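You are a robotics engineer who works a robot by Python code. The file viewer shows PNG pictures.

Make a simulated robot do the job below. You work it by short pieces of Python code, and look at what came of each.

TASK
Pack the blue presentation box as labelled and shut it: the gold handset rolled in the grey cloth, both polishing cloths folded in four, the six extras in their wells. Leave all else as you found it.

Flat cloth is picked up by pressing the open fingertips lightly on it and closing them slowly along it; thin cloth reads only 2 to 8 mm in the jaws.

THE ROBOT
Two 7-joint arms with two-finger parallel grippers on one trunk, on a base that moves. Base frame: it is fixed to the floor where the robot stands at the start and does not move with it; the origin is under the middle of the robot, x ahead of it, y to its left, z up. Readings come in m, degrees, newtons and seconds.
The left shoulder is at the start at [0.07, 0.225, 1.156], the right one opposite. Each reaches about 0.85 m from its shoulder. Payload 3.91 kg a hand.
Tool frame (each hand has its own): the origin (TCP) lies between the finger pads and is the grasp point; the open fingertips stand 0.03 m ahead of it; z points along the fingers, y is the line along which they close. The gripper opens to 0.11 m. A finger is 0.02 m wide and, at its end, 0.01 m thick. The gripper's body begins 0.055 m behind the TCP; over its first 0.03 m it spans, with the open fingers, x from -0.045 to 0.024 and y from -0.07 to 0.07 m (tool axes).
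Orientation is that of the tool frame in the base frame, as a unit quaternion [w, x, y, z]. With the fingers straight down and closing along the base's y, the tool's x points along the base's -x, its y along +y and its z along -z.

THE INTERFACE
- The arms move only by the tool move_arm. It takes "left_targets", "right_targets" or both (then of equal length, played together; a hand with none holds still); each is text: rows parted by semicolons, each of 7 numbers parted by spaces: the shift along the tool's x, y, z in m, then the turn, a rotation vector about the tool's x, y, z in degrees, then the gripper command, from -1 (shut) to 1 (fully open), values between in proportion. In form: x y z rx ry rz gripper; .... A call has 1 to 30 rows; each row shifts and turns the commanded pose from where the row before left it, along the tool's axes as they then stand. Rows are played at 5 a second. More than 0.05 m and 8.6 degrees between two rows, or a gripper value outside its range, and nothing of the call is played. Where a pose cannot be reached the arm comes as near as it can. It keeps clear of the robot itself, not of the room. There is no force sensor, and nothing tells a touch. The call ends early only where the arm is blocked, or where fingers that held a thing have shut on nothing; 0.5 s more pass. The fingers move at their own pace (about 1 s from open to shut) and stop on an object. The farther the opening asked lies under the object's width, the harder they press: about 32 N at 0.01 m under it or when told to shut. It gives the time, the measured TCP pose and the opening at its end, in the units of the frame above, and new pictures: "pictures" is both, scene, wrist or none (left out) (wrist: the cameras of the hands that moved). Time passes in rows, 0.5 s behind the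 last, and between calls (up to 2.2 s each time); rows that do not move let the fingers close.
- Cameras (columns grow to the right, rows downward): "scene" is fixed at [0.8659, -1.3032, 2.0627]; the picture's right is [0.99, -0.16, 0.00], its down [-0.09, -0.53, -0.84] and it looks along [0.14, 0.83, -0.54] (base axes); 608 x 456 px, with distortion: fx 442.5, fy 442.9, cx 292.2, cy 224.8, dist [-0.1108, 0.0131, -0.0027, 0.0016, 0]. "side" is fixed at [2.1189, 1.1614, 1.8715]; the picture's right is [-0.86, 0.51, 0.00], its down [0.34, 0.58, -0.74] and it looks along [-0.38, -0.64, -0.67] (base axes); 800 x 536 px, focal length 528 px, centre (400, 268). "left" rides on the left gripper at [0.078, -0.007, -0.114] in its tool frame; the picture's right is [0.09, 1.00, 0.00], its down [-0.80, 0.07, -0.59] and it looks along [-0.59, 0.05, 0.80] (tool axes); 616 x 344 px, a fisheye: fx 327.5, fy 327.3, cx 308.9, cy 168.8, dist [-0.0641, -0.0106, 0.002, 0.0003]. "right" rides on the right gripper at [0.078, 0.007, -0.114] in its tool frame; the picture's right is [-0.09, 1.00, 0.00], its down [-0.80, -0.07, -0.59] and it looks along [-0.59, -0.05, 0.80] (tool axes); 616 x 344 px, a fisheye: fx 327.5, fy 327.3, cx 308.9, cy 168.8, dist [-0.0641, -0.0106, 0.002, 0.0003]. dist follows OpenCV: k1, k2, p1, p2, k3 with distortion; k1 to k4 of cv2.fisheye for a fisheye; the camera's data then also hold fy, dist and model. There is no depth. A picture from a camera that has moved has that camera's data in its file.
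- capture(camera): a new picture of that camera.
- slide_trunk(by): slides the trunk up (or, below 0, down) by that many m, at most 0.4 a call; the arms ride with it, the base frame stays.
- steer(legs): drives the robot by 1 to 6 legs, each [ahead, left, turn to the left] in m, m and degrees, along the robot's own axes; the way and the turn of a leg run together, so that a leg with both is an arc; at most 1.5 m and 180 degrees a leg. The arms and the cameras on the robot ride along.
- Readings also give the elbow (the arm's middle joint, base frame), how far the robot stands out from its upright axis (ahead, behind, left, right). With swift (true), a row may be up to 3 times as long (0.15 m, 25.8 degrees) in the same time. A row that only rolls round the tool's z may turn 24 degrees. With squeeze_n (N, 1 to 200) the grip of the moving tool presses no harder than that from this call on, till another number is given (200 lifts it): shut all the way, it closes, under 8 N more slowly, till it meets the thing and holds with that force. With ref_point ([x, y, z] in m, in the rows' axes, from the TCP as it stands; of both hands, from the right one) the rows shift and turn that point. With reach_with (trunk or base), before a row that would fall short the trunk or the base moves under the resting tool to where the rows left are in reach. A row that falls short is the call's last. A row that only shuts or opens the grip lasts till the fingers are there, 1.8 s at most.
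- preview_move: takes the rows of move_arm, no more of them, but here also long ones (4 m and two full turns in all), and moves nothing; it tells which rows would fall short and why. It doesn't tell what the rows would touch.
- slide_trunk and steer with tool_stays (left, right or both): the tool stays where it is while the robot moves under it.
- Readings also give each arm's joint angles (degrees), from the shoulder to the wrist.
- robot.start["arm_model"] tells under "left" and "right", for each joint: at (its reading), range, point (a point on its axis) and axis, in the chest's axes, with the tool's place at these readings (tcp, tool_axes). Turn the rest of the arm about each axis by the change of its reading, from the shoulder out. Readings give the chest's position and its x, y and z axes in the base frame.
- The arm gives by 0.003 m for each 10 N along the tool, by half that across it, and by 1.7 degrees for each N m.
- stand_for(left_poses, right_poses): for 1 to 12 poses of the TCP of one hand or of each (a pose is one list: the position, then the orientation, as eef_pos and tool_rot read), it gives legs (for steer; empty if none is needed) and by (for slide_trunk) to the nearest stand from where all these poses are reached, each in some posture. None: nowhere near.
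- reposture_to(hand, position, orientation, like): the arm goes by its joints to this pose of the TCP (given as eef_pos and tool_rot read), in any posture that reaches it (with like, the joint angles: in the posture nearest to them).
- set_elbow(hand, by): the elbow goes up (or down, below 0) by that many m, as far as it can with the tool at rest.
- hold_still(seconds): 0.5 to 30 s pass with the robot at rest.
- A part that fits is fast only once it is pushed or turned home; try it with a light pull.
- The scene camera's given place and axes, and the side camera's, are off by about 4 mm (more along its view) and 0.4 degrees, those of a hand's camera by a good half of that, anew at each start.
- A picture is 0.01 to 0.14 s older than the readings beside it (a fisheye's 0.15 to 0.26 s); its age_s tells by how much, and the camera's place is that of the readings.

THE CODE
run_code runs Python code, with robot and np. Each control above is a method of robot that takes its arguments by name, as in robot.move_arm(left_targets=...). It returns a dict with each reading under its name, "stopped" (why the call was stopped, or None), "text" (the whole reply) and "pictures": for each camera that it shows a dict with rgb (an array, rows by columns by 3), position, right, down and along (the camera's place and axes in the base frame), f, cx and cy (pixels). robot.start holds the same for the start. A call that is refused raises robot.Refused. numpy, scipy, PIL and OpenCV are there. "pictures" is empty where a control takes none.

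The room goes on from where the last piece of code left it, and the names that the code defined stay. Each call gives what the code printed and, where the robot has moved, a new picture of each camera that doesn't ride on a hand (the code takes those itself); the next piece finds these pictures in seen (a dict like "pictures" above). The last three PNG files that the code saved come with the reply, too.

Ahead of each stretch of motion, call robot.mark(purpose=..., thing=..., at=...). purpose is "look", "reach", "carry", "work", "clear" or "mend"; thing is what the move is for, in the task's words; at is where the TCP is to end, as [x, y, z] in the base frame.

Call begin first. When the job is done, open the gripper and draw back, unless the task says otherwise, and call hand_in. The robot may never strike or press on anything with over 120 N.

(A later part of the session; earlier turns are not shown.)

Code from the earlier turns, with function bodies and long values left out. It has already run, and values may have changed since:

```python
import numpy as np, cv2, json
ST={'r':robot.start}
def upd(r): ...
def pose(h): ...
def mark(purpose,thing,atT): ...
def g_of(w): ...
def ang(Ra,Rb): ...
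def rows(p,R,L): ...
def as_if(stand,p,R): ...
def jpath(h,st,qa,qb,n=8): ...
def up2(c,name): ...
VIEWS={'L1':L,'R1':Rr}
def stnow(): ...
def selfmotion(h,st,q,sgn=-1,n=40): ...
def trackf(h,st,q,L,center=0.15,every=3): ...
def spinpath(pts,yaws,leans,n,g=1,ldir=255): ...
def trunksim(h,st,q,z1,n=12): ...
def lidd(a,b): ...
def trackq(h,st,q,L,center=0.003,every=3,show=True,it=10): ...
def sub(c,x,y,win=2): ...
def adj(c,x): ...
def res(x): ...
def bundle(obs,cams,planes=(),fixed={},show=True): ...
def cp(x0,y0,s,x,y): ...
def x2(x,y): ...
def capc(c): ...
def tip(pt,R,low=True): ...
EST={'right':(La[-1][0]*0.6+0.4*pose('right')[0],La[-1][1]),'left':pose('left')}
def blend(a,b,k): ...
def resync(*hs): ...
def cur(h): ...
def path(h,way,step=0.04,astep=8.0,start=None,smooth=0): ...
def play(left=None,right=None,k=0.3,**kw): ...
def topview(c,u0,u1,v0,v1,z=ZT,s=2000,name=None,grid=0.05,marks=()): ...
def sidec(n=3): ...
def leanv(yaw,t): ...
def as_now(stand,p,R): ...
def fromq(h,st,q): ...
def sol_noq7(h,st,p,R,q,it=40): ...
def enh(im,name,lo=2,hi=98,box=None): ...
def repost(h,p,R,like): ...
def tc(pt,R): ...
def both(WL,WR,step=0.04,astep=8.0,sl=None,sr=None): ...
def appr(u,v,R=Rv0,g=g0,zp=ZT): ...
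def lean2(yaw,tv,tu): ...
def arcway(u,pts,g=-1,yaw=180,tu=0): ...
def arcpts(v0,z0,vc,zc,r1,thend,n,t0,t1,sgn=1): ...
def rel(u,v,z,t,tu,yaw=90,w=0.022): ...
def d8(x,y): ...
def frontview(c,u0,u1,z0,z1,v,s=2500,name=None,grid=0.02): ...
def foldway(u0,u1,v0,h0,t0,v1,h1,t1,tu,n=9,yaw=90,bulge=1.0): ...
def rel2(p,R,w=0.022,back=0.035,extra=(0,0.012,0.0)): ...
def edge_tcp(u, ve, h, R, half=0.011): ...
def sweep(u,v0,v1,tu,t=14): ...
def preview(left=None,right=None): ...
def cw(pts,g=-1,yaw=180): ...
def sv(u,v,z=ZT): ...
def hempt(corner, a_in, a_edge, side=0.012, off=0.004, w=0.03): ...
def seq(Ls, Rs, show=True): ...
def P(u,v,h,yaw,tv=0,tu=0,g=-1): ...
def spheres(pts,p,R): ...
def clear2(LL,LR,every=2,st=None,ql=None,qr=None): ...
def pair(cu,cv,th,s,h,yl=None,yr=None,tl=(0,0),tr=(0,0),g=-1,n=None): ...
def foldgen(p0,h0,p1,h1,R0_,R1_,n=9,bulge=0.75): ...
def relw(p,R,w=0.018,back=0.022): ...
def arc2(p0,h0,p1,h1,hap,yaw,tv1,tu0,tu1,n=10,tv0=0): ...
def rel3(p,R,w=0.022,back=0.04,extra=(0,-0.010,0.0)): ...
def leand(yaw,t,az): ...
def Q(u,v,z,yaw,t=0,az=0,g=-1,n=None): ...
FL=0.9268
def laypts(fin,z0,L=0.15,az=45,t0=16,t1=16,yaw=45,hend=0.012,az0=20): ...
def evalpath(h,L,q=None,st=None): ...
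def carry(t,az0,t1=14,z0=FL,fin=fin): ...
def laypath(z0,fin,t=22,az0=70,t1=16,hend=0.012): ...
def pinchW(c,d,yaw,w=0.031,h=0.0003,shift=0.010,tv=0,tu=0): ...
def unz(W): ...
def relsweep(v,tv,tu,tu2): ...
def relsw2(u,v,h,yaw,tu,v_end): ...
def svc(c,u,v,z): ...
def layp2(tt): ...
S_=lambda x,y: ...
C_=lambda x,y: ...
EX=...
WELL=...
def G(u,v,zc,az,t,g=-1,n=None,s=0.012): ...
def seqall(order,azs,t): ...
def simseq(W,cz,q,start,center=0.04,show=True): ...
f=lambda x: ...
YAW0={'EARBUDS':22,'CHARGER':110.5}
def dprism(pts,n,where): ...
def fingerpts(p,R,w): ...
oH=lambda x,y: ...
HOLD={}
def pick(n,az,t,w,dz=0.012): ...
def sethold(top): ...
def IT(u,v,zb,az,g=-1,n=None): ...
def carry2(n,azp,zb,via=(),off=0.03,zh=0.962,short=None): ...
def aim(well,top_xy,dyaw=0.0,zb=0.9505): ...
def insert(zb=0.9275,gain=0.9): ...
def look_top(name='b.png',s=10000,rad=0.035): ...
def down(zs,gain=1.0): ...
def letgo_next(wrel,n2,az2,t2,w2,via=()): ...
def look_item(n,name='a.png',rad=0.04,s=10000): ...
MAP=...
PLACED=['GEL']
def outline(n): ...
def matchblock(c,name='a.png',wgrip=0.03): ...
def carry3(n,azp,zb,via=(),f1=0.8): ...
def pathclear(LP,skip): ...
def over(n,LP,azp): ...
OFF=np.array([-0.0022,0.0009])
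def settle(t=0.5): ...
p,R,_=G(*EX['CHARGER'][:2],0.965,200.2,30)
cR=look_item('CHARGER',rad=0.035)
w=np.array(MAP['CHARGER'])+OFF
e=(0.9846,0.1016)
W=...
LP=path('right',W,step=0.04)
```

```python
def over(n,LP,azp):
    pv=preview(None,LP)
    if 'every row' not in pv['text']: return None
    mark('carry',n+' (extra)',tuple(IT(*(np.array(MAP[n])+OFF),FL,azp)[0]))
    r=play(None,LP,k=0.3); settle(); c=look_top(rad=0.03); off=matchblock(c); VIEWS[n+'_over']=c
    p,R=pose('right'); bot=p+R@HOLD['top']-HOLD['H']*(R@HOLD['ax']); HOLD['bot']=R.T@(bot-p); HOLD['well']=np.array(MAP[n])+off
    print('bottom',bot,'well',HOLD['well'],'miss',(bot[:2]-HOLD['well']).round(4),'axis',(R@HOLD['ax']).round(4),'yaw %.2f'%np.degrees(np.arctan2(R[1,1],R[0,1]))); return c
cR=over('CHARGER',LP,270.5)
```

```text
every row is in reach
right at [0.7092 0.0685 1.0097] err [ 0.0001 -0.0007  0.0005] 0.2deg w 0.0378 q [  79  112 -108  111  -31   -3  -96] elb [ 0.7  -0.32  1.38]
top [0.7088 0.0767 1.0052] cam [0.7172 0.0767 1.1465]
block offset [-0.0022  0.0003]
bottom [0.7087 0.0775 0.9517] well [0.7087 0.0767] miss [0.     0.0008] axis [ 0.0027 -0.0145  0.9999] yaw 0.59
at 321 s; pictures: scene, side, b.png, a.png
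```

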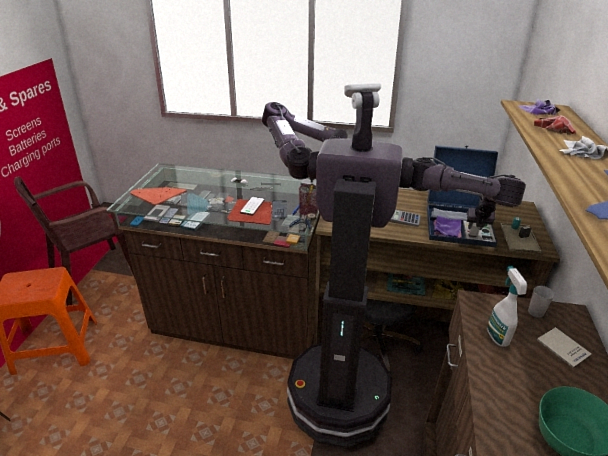

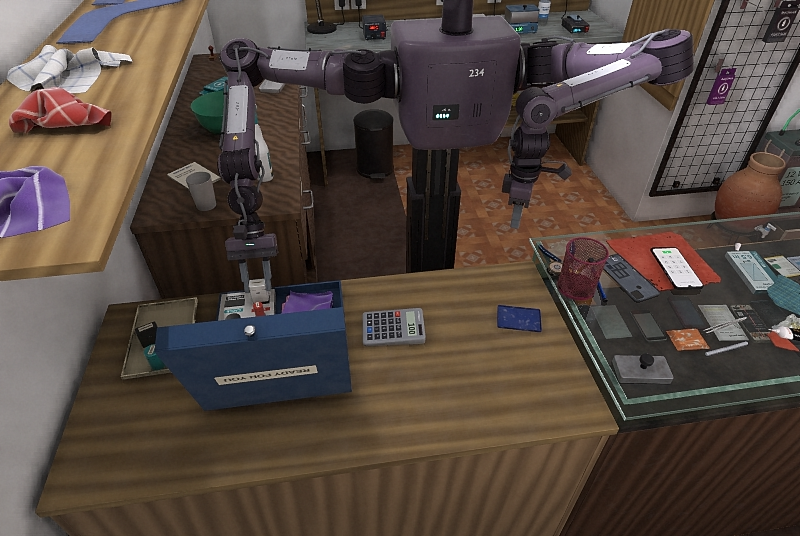

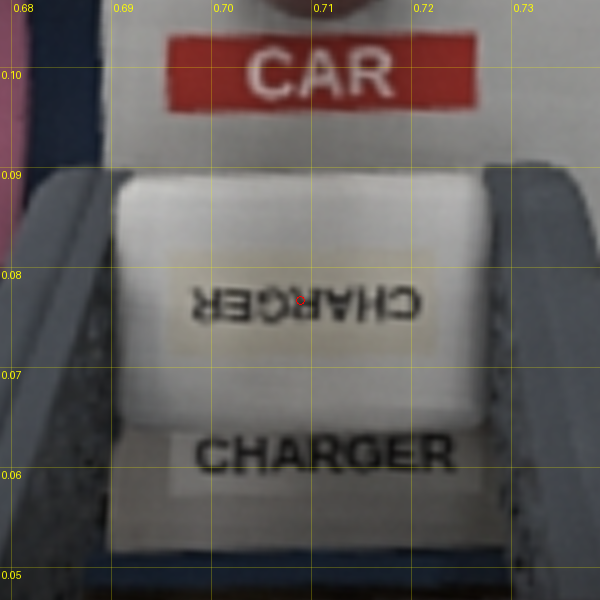

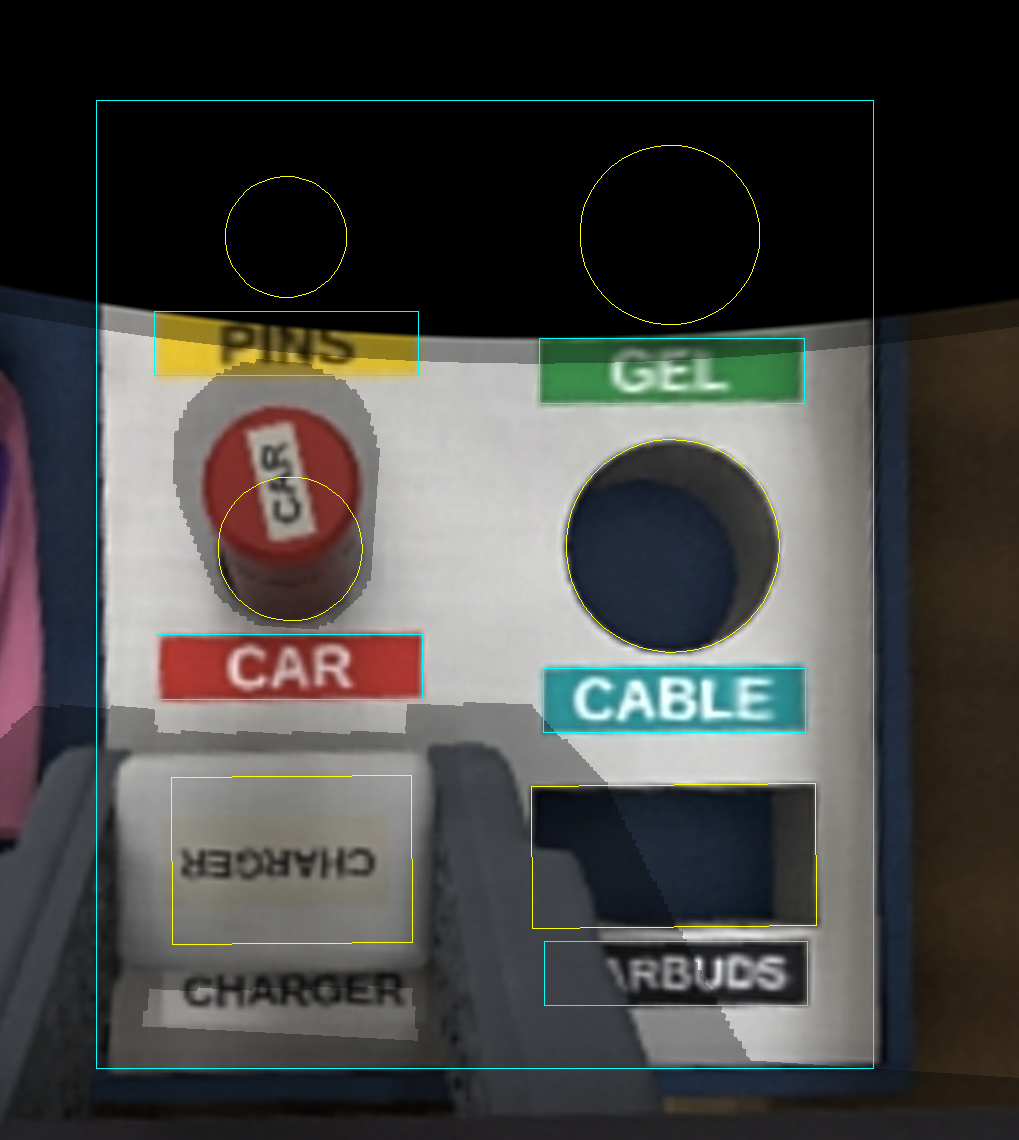

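```python
HOLD['well']=np.array([0.7086,0.0770])
def enter():
    z0=pose('right')[0][2]-EST['right'][0][2]
    r=down([0.9497,0.9478,0.9455,0.9425]); dz=pose('right')[0][2]-EST['right'][0][2]-z0; print('z lag %.4f'%dz)
    if dz<0.0013:
        HOLD['well']=(pose('right')[0]+pose('right')[1]@HOLD['bot'])[:2]; r=down([0.936,0.930,0.9272]); print('z lag %.4f'%(pose('right')[0][2]-EST['right'][0][2]-z0))
    return r
r=enter(); cR=look_top(rad=0.03); up2(cR,'c.png')
```

```text
right at [0.7094 0.0686 1.0006] err [0.0003 0.0001 0.0005] 0.2deg w 0.0378 q [  78  111 -110  110  -29   -4  -96] elb [ 0.7  -0.31  1.38]
bottom [0.7087 0.0774 0.9426] off [0.0001 0.0004] axis [ 0.0027 -0.0145  0.9999]
z lag 0.0001
right at [0.7089 0.069  0.9854] err [-0.0002  0.0005  0.0008] 0.2deg w 0.0378 q [  77  109 -112  109  -26   -4  -96] elb [ 0.7  -0.3   1.37]
bottom [0.7082 0.0779 0.9274] off [-0.0005  0.0004] axis [ 0.0027 -0.0145  0.9999]
z lag 0.0004
top [0.7084 0.0771 0.9809] cam [0.7168 0.0772 1.1221]
at 323 s; pictures: scene, side, b.png, c.png
```

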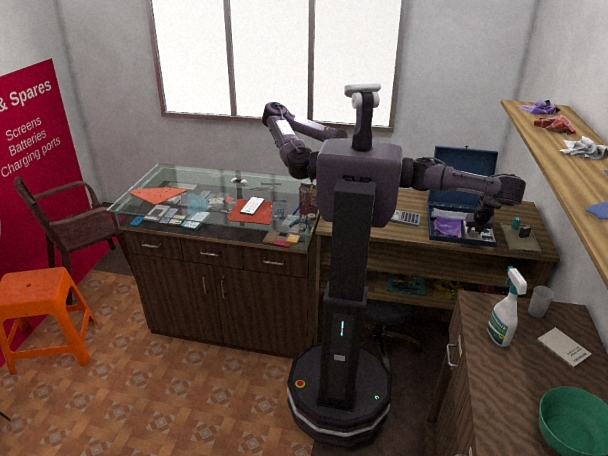

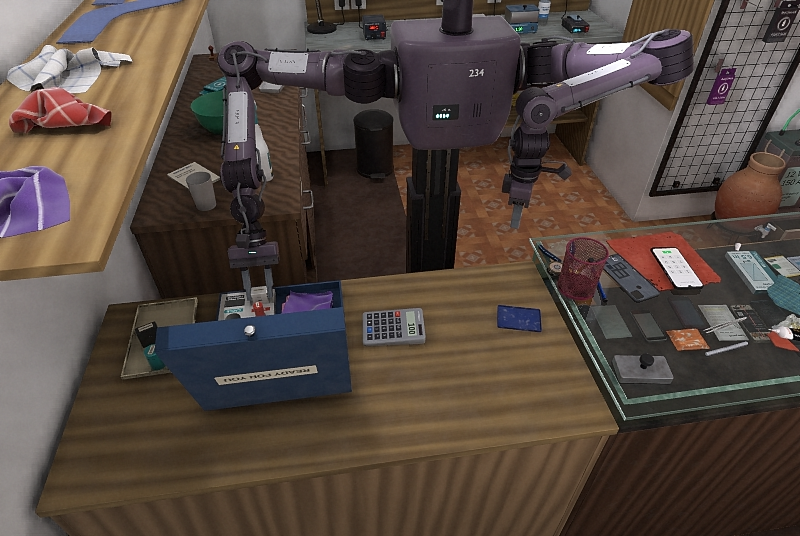

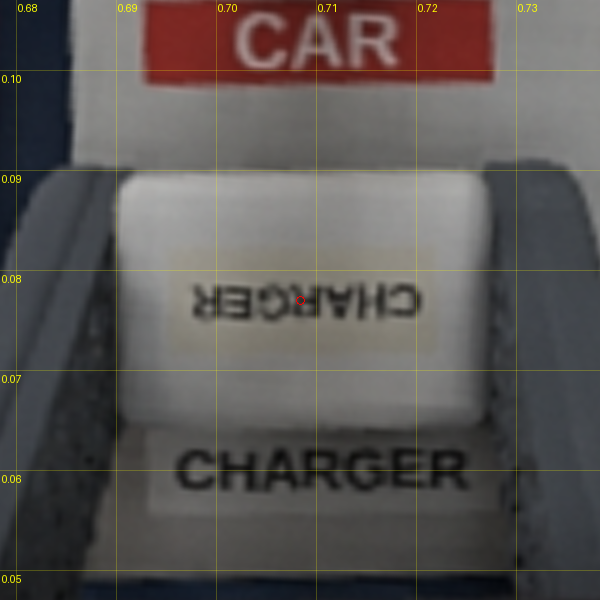

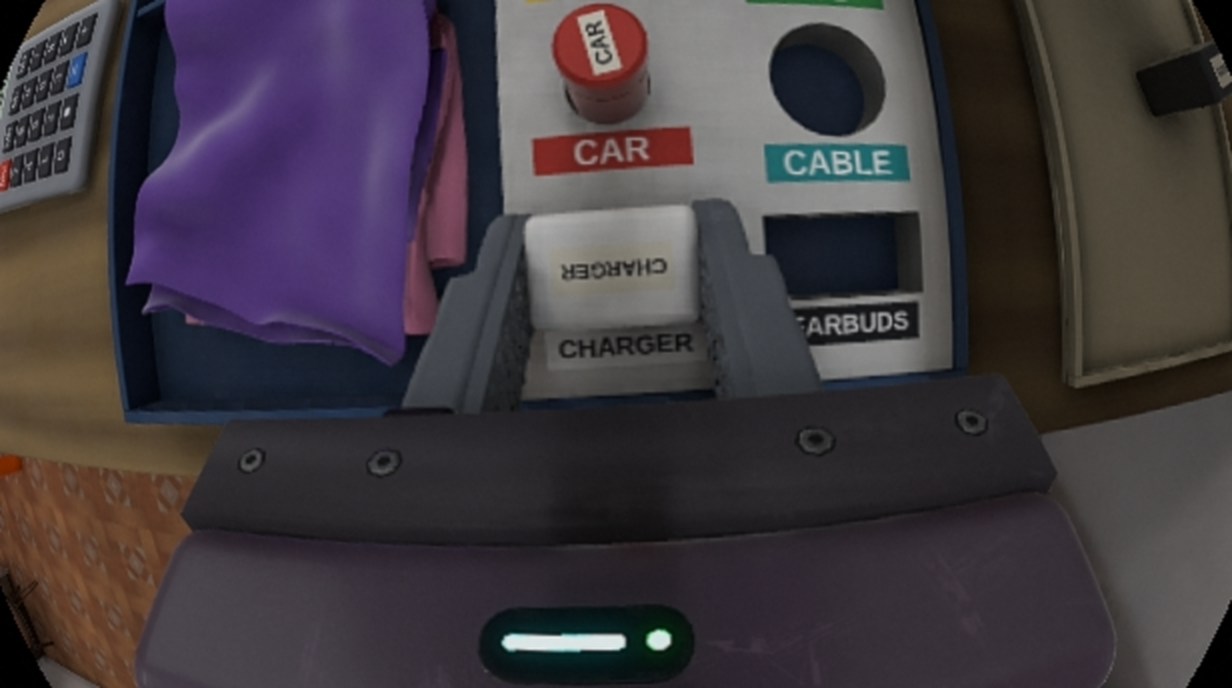

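```python
PLACED.append('CHARGER')
r=letgo_next(0.0378,'EARBUDS',203.5,30,0.0205); settle()
cR=look_item('EARBUDS',rad=0.04); up2(cR,'c.png')
```

```text
(np.float64(3.885780586188048e-16), array([  72.,   77., -111.,   51.,  -50.,  -12.,  -95.]), array([ 76., 112., -91., 112., -25.,  -2., -49.]), np.float64(0.09338485707498692))
every row is in reach
right at [0.9473 0.1519 1.0233] err [ 0.0001 -0.0004  0.0007] 0.2deg w 0.0359 q [  79   78 -101   54  -49  -10  -46] elb [ 0.7  -0.15  1.35]
at 327 s; pictures: scene, side, a.png, c.png
```

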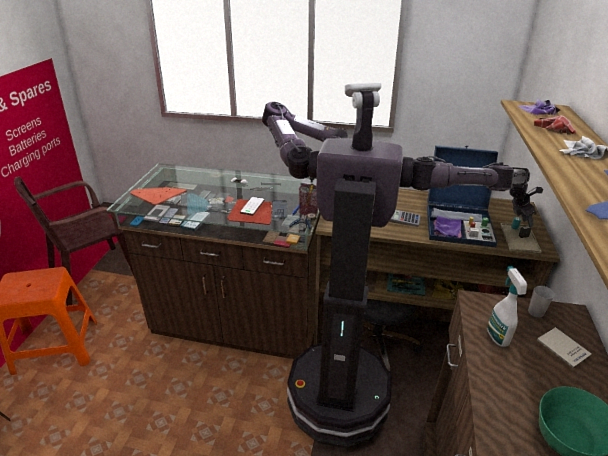

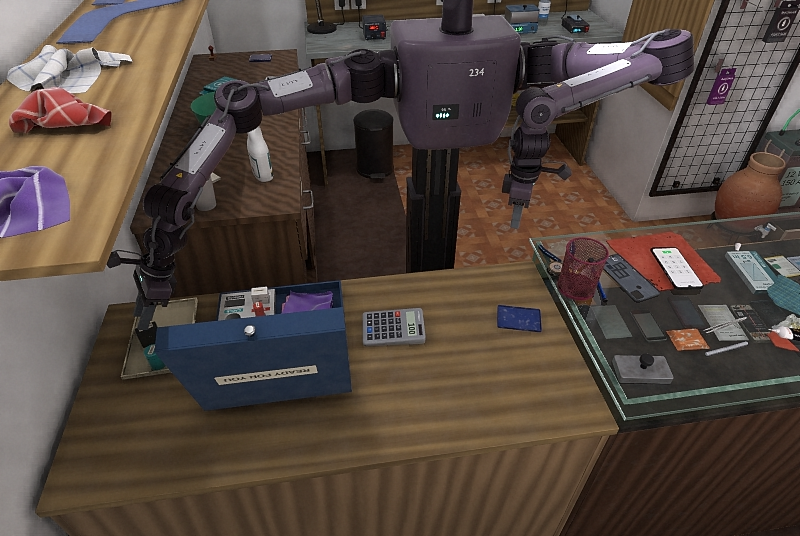

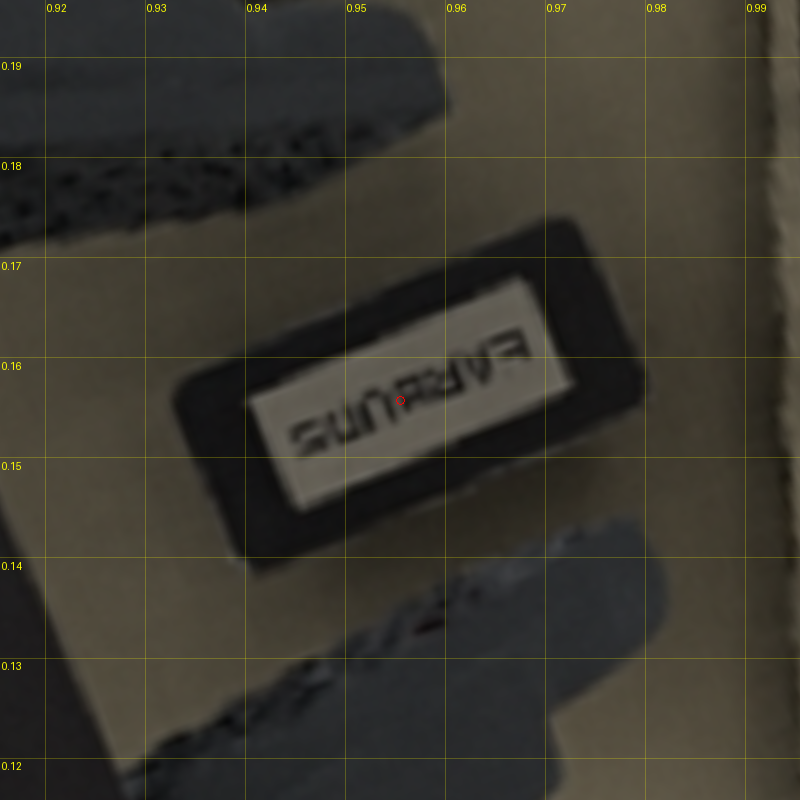

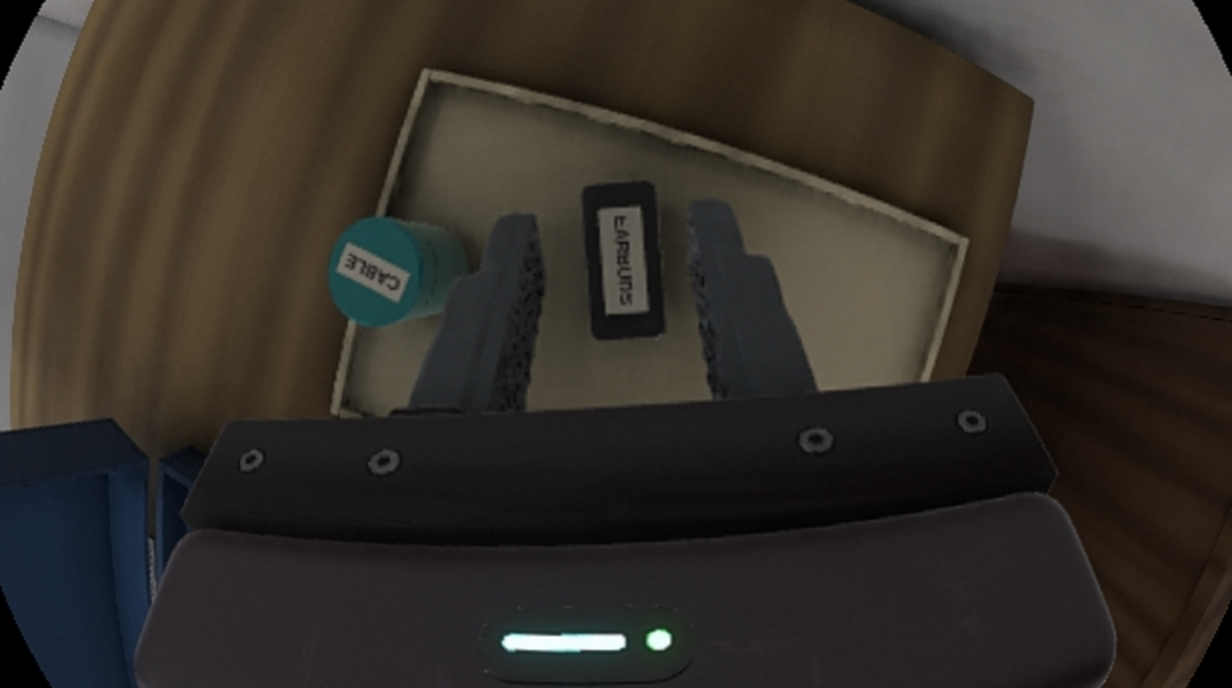

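```python
EX['EARBUDS']=(0.9564,0.1566,0.974); YAW0['EARBUDS']=24.3
r=pick('EARBUDS',204.3,30,0.0207,dz=0.0105)
cR=look_item('EARBUDS',rad=0.035)
```

```text
every row is in reach
right at [0.9481 0.1531 0.9793] err [-0.0001  0.0002  0.0002] 0.1deg w 0.0215 q [  75   73 -108   49  -42   -6  -42] elb [ 0.69 -0.13  1.33]
at 329 s; pictures: scene, side, a.png
```

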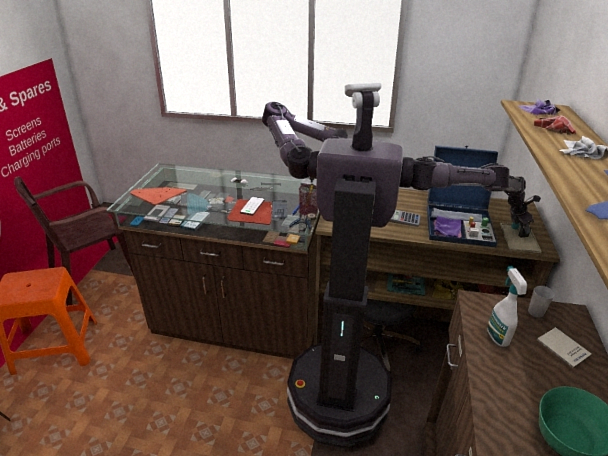

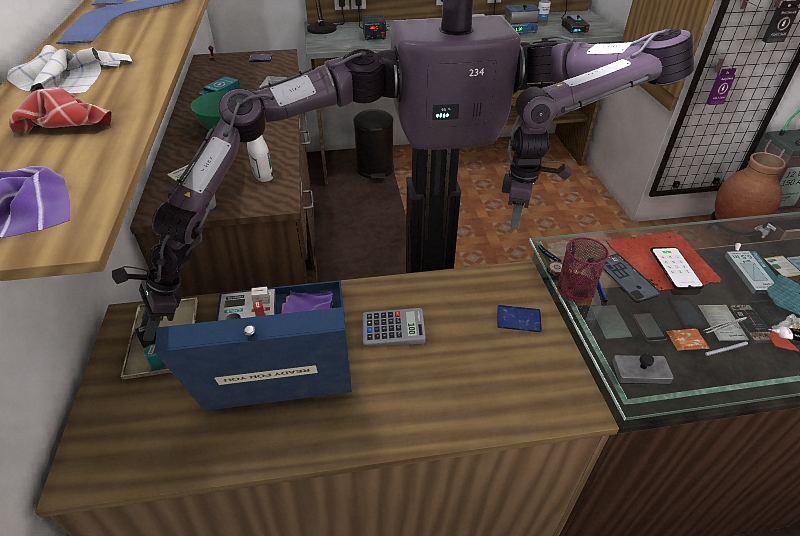

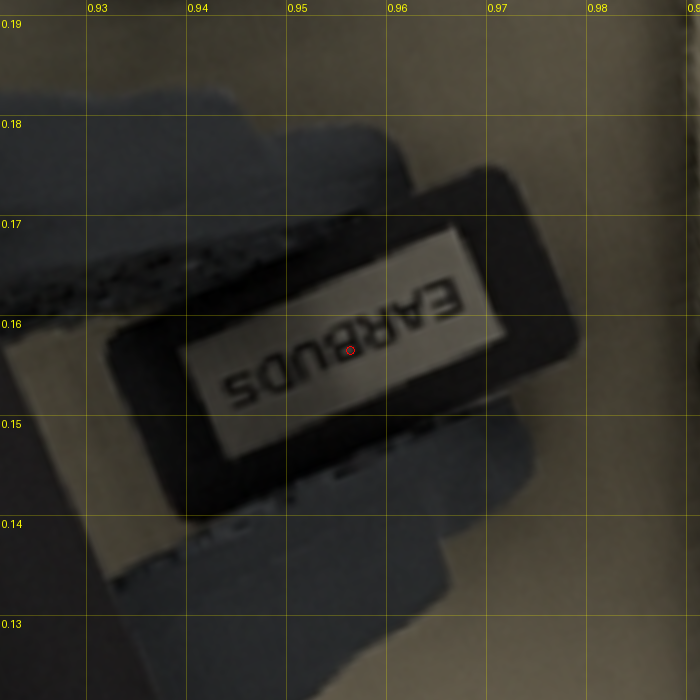

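```python
sethold((0.9556,0.1573,0.974)); HOLD['ax']=HOLD['R'].T@np.array([-0.004,-0.002,1.0]); HOLD['azw']=90
OFF=np.array([-0.0022,0.0007])
w=np.array(MAP['EARBUDS'])+OFF; e=(0.9556,0.1573)
W=[IT(e[0],e[1],0.936,204.3,n=1),IT(e[0]-0.006,e[1]-0.004,0.956,203.5),IT(0.91,0.13,0.966,197),IT(0.81,0.085,0.966,184),IT(w[0]+0.002,w[1],0.961,180.5),IT(*w,0.9512,180.5,n=2)]
LP=path('right',W,step=0.04); print(len(LP)); simseq(W+[IT(*w,FL,180.5)],1.365,ST['r']['right_joint angles'],cur('right'),center=0.01); pathclear(LP+[IT(*w,FL,180.5)],'EARBUDS')
pv=preview(None,LP+[IT(*w,FL,180.5),IT(*w,FL+0.05,180.5)])
```

```text
10
[0.95 0.15 0.99] e 0.000 [  76.   73. -107.   48.  -44.   -5.  -43.] [ 0.69 -0.13  1.33] el 0.143 fa 0.143
[0.94 0.15 1.01] e 0.000 [  80.   76. -106.   53.  -47.   -9.  -43.] [ 0.7  -0.14  1.34] el 0.133 fa 0.132
[0.9  0.13 1.02] e 0.000 [  82.   83. -103.   68.  -54.  -19.  -32.] [ 0.71 -0.17  1.35] el 0.121 fa 0.121
[0.8  0.08 1.02] e 0.000 [  81.   87. -101.   91.  -71.  -31.    0.] [ 0.71 -0.19  1.36] el 0.116 fa 0.116
[0.77 0.08 1.02] e 0.000 [  81.   85. -101.   96.  -76.  -32.   12.] [ 0.71 -0.18  1.35] el 0.119 fa 0.119
[0.76 0.08 1.01] e 0.000 [  79.   84. -101.   95.  -74.  -32.   12.] [ 0.71 -0.18  1.35] el 0.120 fa 0.120
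[0.76 0.08 0.98] e 0.000 [  77.   82. -103.   93.  -70.  -33.   12.] [ 0.7  -0.17  1.35] el 0.125 fa 0.125
worst [0.    0.116]
[(0.032, 'CABLE'), (0.038, 'CABLE'), (0.047, 'CABLE'), (0.06, 'CABLE'), (0.064, 'GEL'), (0.064, 'GEL'), (0.059, 'CHARGER'), (0.024, 'CHARGER'), (0.023, 'CHARGER'), (0.022, 'CHARGER'), (0.02, 'CHARGER')]
every row is in reach
at 329 s; pictures: scene, side
```

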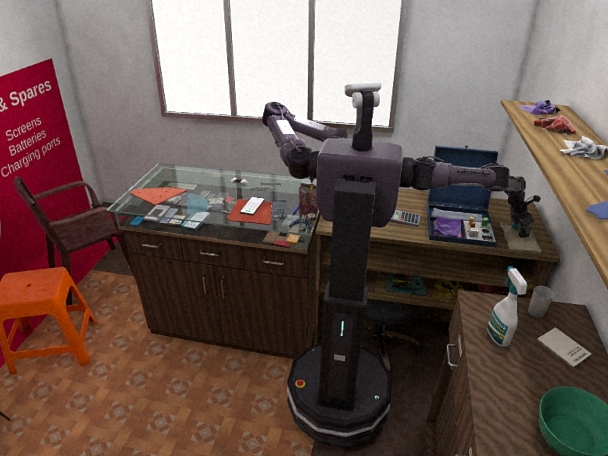

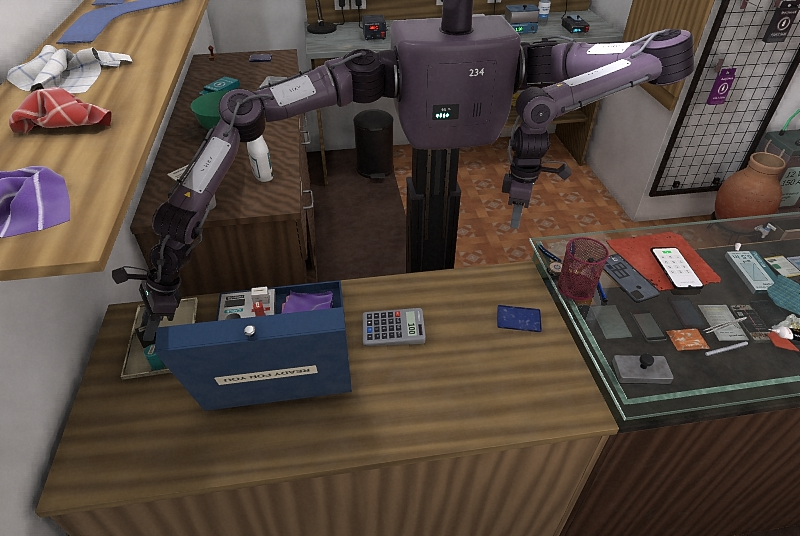

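```python
cR=over('EARBUDS',LP,180.5)
```

```text
every row is in reach
right at [0.7638 0.0765 1.0067] err [ 0.     -0.0004 -0.0003] 0.4deg w 0.0215 q [  78   85 -100   97  -74  -33   13] elb [ 0.71 -0.18  1.35]
top [0.7723 0.0777 1.0015] cam [0.7715 0.0697 1.1436]
block offset [-0.0017  0.0013]
bottom [0.7728 0.0778 0.9511] well [0.7728 0.0783] miss [-0.     -0.0005] axis [-0.0099 -0.0034  1.    ] yaw -89.33
at 332 s; pictures: scene, side, b.png, a.png
```

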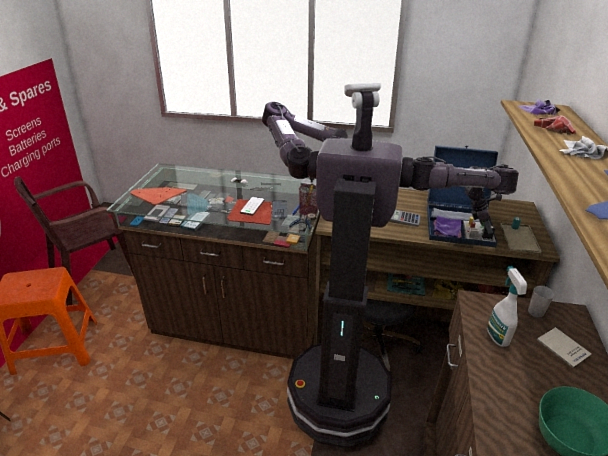

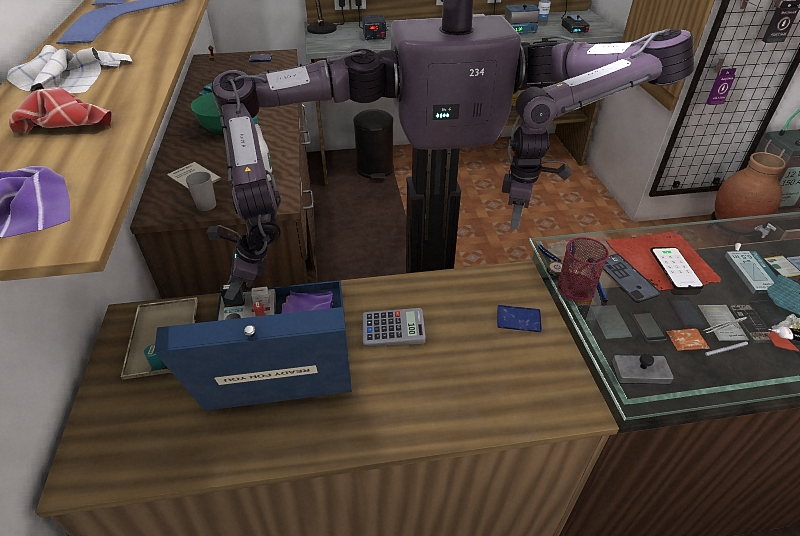

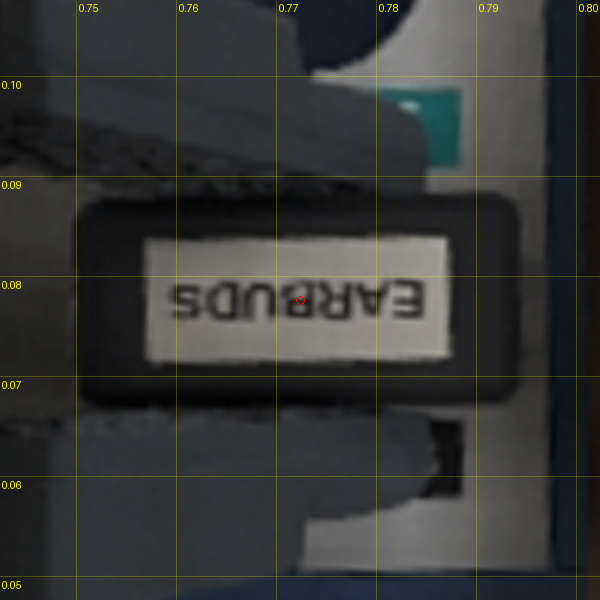

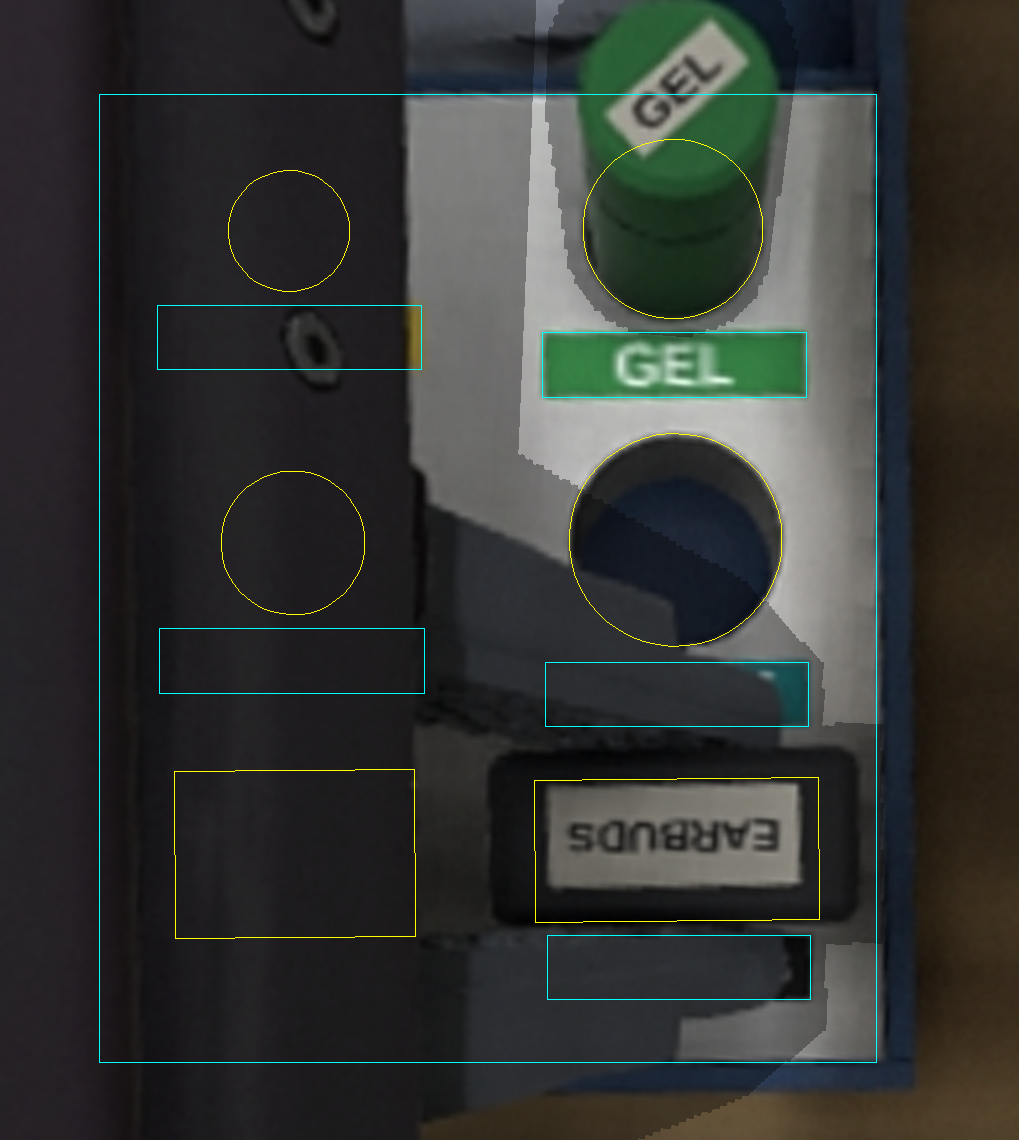

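```python
HOLD['well']=np.array([0.7729,0.0783])
r=enter(); cR=look_top(rad=0.03); up2(cR,'c.png')
```

```text
right at [0.7635 0.0769 0.9987] err [-0.0003 -0.0003  0.0003] 0.3deg w 0.0215 q [  77   85 -101   96  -73  -34   12] elb [ 0.71 -0.18  1.35]
bottom [0.7726 0.0779 0.943 ] off [-0.0003 -0.0004] axis [-0.0099 -0.0034  1.    ]
z lag 0.0005
right at [0.764  0.0768 0.9831] err [ 0.0002 -0.0004  0.0005] 0.3deg w 0.0215 q [  75   84 -102   95  -70  -34   12] elb [ 0.71 -0.17  1.35]
bottom [0.7731 0.0778 0.9274] off [ 0.0005 -0.0001] axis [-0.0099 -0.0034  1.    ]
z lag 0.0006
top [0.7726 0.0776 0.9778] cam [0.7717 0.0698 1.12  ]
at 334 s; pictures: scene, side, b.png, c.png
```

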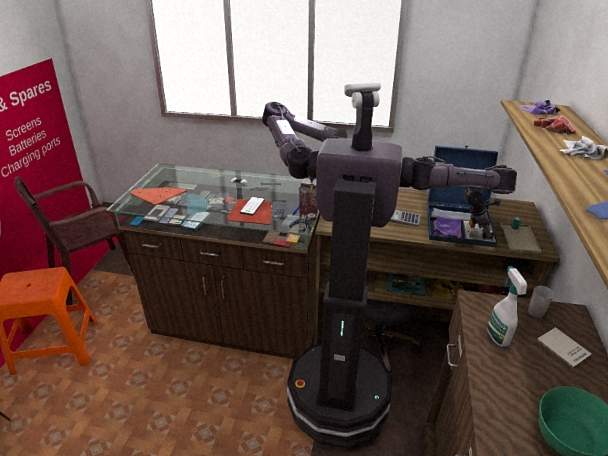

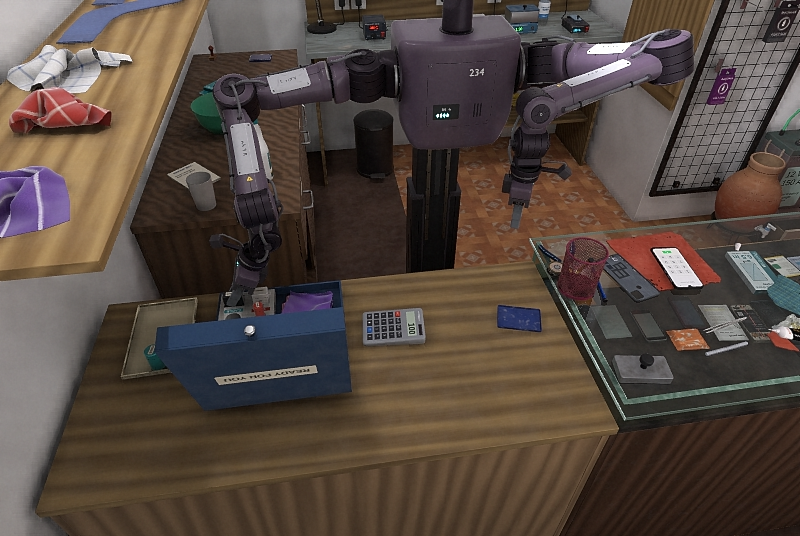

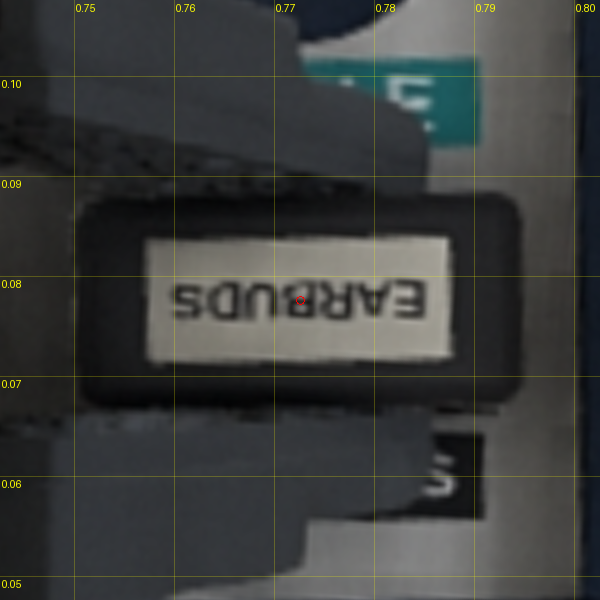

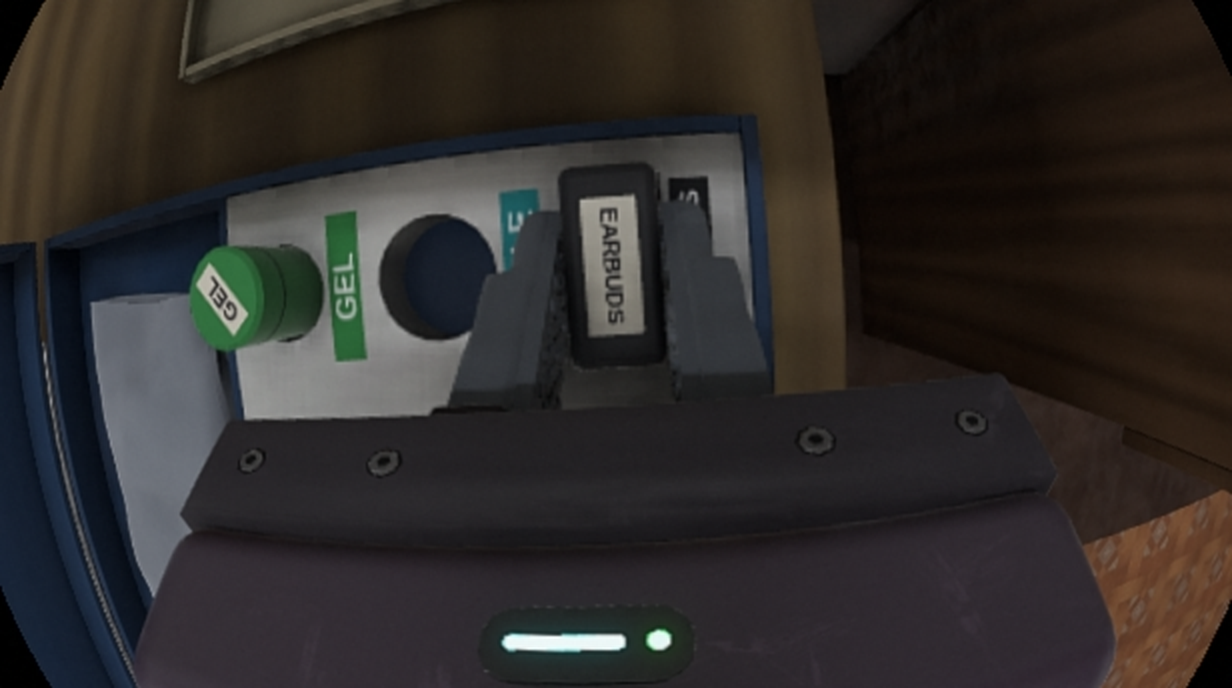

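```python
PLACED.append('EARBUDS')
for n in MAP: WELL[n]=tuple(np.array(MAP[n])+OFF)
for t_ in (26,30):
  for a in (250,260,270):
    p,R,_=G(*WELL['CABLE'],0.980-0.012,a,t_); fw=fingerpts(p,R,0.033+0.009); print(t_,a,[(m,int(1000*dprism(fw,m,'well'))) for m in PLACED])
r=letgo_next(0.0215,'CABLE',225,28,0.033); settle()
cR=look_item('CABLE',rad=0.04); up2(cR,'c.png')
```

```text
26 250 [('GEL', 20), ('CAR', 10), ('PINS', 35), ('CHARGER', 29), ('EARBUDS', 12)]
26 260 [('GEL', 25), ('CAR', 13), ('PINS', 38), ('CHARGER', 24), ('EARBUDS', 16)]
26 270 [('GEL', 29), ('CAR', 14), ('PINS', 40), ('CHARGER', 18), ('EARBUDS', 20)]
30 250 [('GEL', 20), ('CAR', 10), ('PINS', 36), ('CHARGER', 27), ('EARBUDS', 10)]
30 260 [('GEL', 24), ('CAR', 13), ('PINS', 38), ('CHARGER', 22), ('EARBUDS', 14)]
30 270 [('GEL', 28), ('CAR', 14), ('PINS', 39), ('CHARGER', 16), ('EARBUDS', 18)]
(np.float64(3.3306690738754696e-16), array([  74.,   67., -101.,   38.,  -77.,  -33.,  -70.]), array([ 77.,  86., -92.,  96., -48.,   0.,  12.]), np.float64(0.10546680541811405))
every row is in reach
right at [0.9217 0.2207 1.0246] err [-0.0006  0.0008 -0.0008] 0.4deg w 0.0476 q [  83   69 -107   43  -45    4  -64] elb [ 0.68 -0.1   1.34]
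at 339 s; pictures: scene, side, a.png, c.png
```

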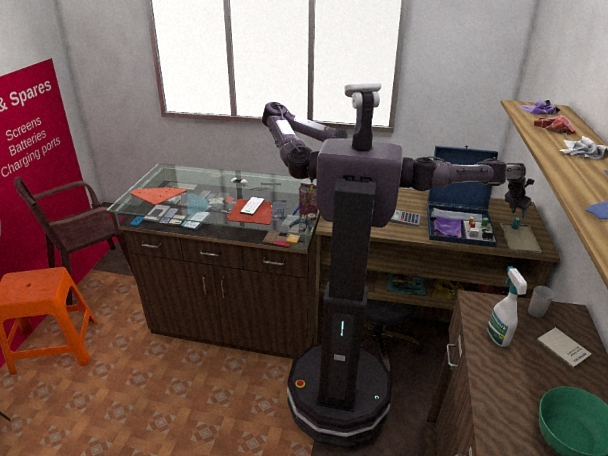

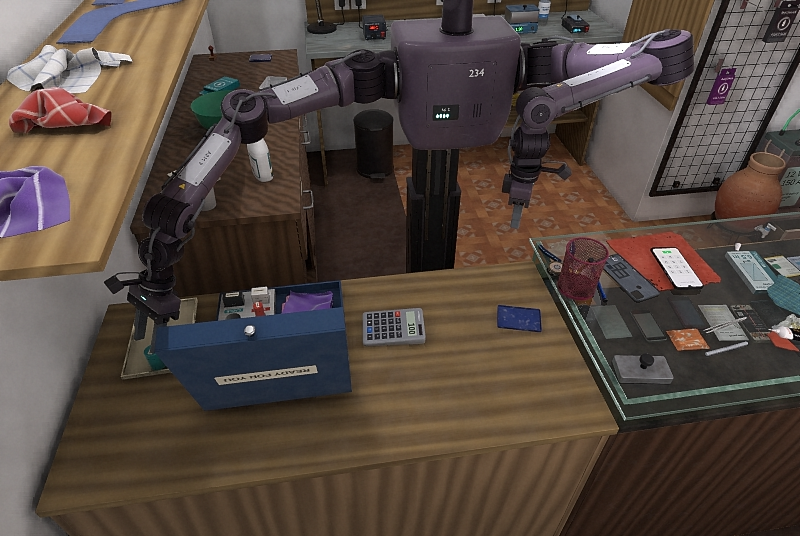

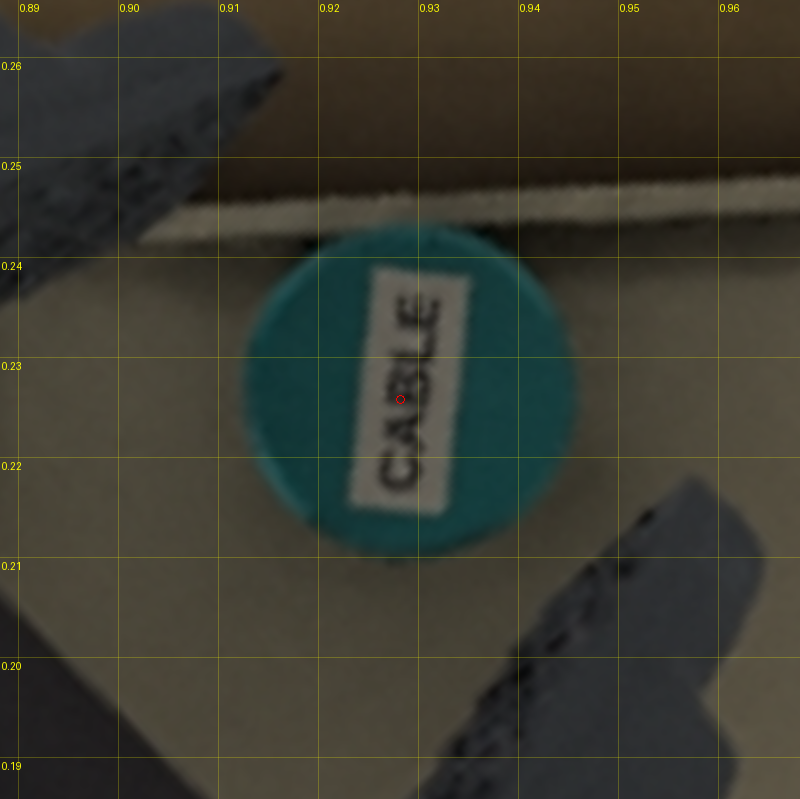

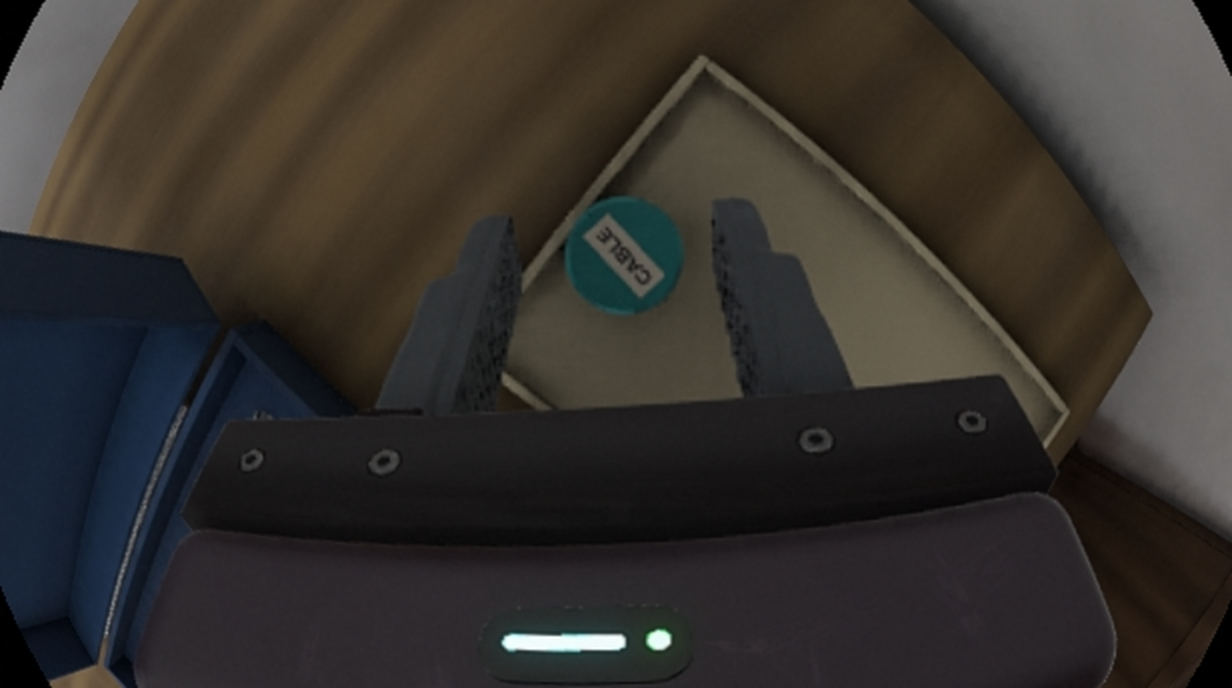

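```python
EX['CABLE']=(0.9295,0.2261,0.9765)
r=pick('CABLE',225,28,0.0335)
cR=look_item('CABLE',rad=0.03)
```

```text
every row is in reach
right at [0.9236 0.2199 0.9799] err [ 0.     -0.0002 -0.0005] 0.1deg w 0.0331 q [  75   65 -107   37  -39    7  -61] elb [ 0.67 -0.09  1.32]
at 342 s; pictures: scene, side, a.png
```

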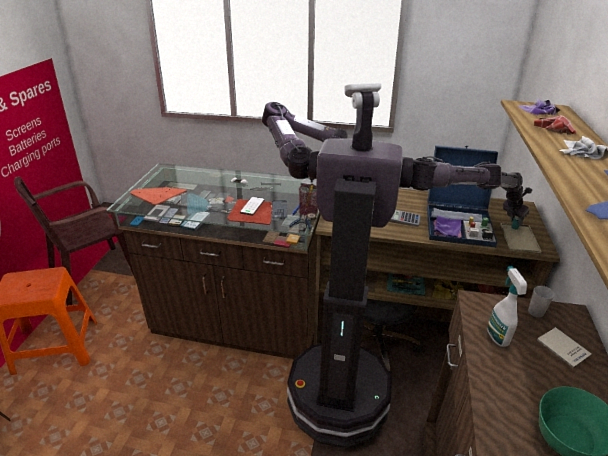

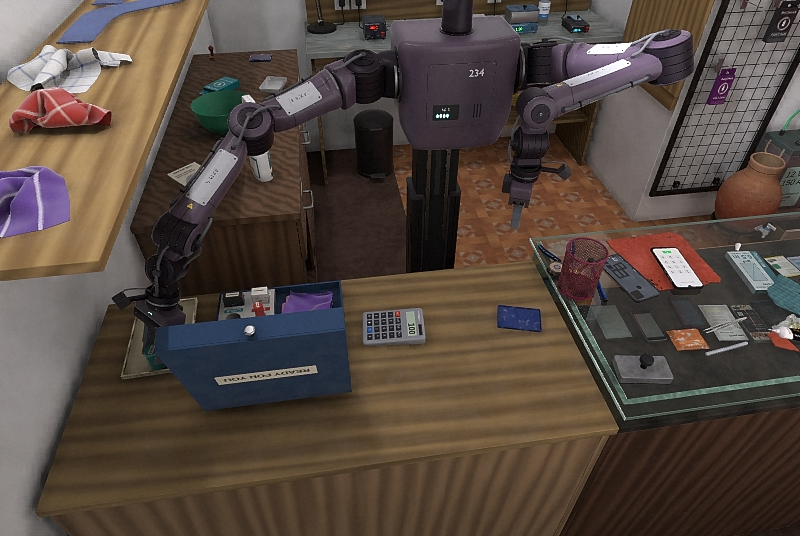

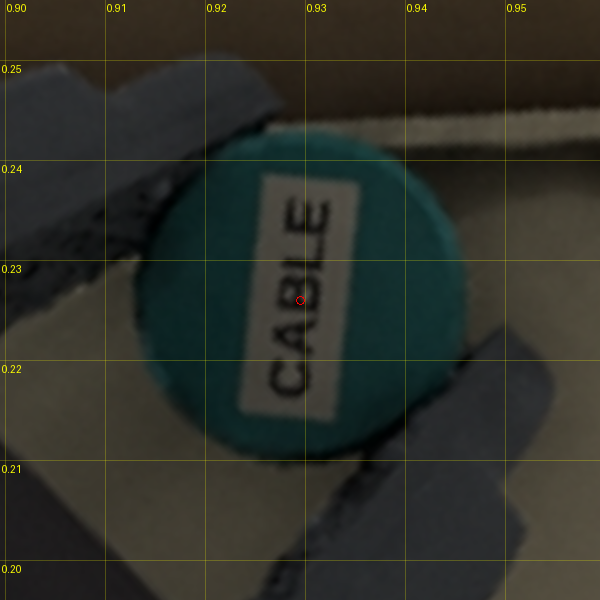

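```python
sethold((0.9295,0.2264,0.9765)); HOLD['azw']=0
w=np.array(MAP['CABLE'])+OFF; e=(0.9295,0.2264)
W=[IT(e[0],e[1],0.936,225,n=1),IT(e[0]-0.006,e[1]-0.007,0.957,227),IT(0.875,0.165,0.97,243),IT(0.825,0.133,0.971,258),IT(w[0]+0.004,w[1],0.966,263),IT(*w,0.9512,263,n=2)]
LP=path('right',W,step=0.04); print(len(LP)); simseq(W+[IT(*w,FL,263)],1.365,ST['r']['right_joint angles'],cur('right'),center=0.01,show=False); pathclear(LP+[IT(*w,FL,263)],'CABLE')
```

```text
10
worst [0.   0.11]
[(0.067, 'GEL'), (0.073, 'GEL'), (0.065, 'GEL'), (0.062, 'GEL'), (0.045, 'GEL'), (0.035, 'GEL'), (0.026, 'GEL'), (0.022, 'GEL'), (0.022, 'GEL'), (0.022, 'GEL'), (0.017, 'EARBUDS')]
at 342 s; pictures: none, as the robot has not moved
```

```python
cR=over('CABLE',LP,263)
```

```text
every row is in reach
right at [0.771  0.1212 1.0079] err [-0.0004  0.0006  0.0003] 0.3deg w 0.0331 q [  80  100 -105   95  -36   -1  -89] elb [ 0.71 -0.26  1.37]
top [0.7717 0.1298 1.0045] cam [0.7803 0.1326 1.1442]
block offset [-0.002   0.0002]
bottom [0.7718 0.1299 0.9515] well [0.7722 0.1288] miss [-0.0005  0.001 ] axis [-0.0008 -0.0019  1.    ] yaw -7.33
at 345 s; pictures: scene, side, b.png, a.png
```

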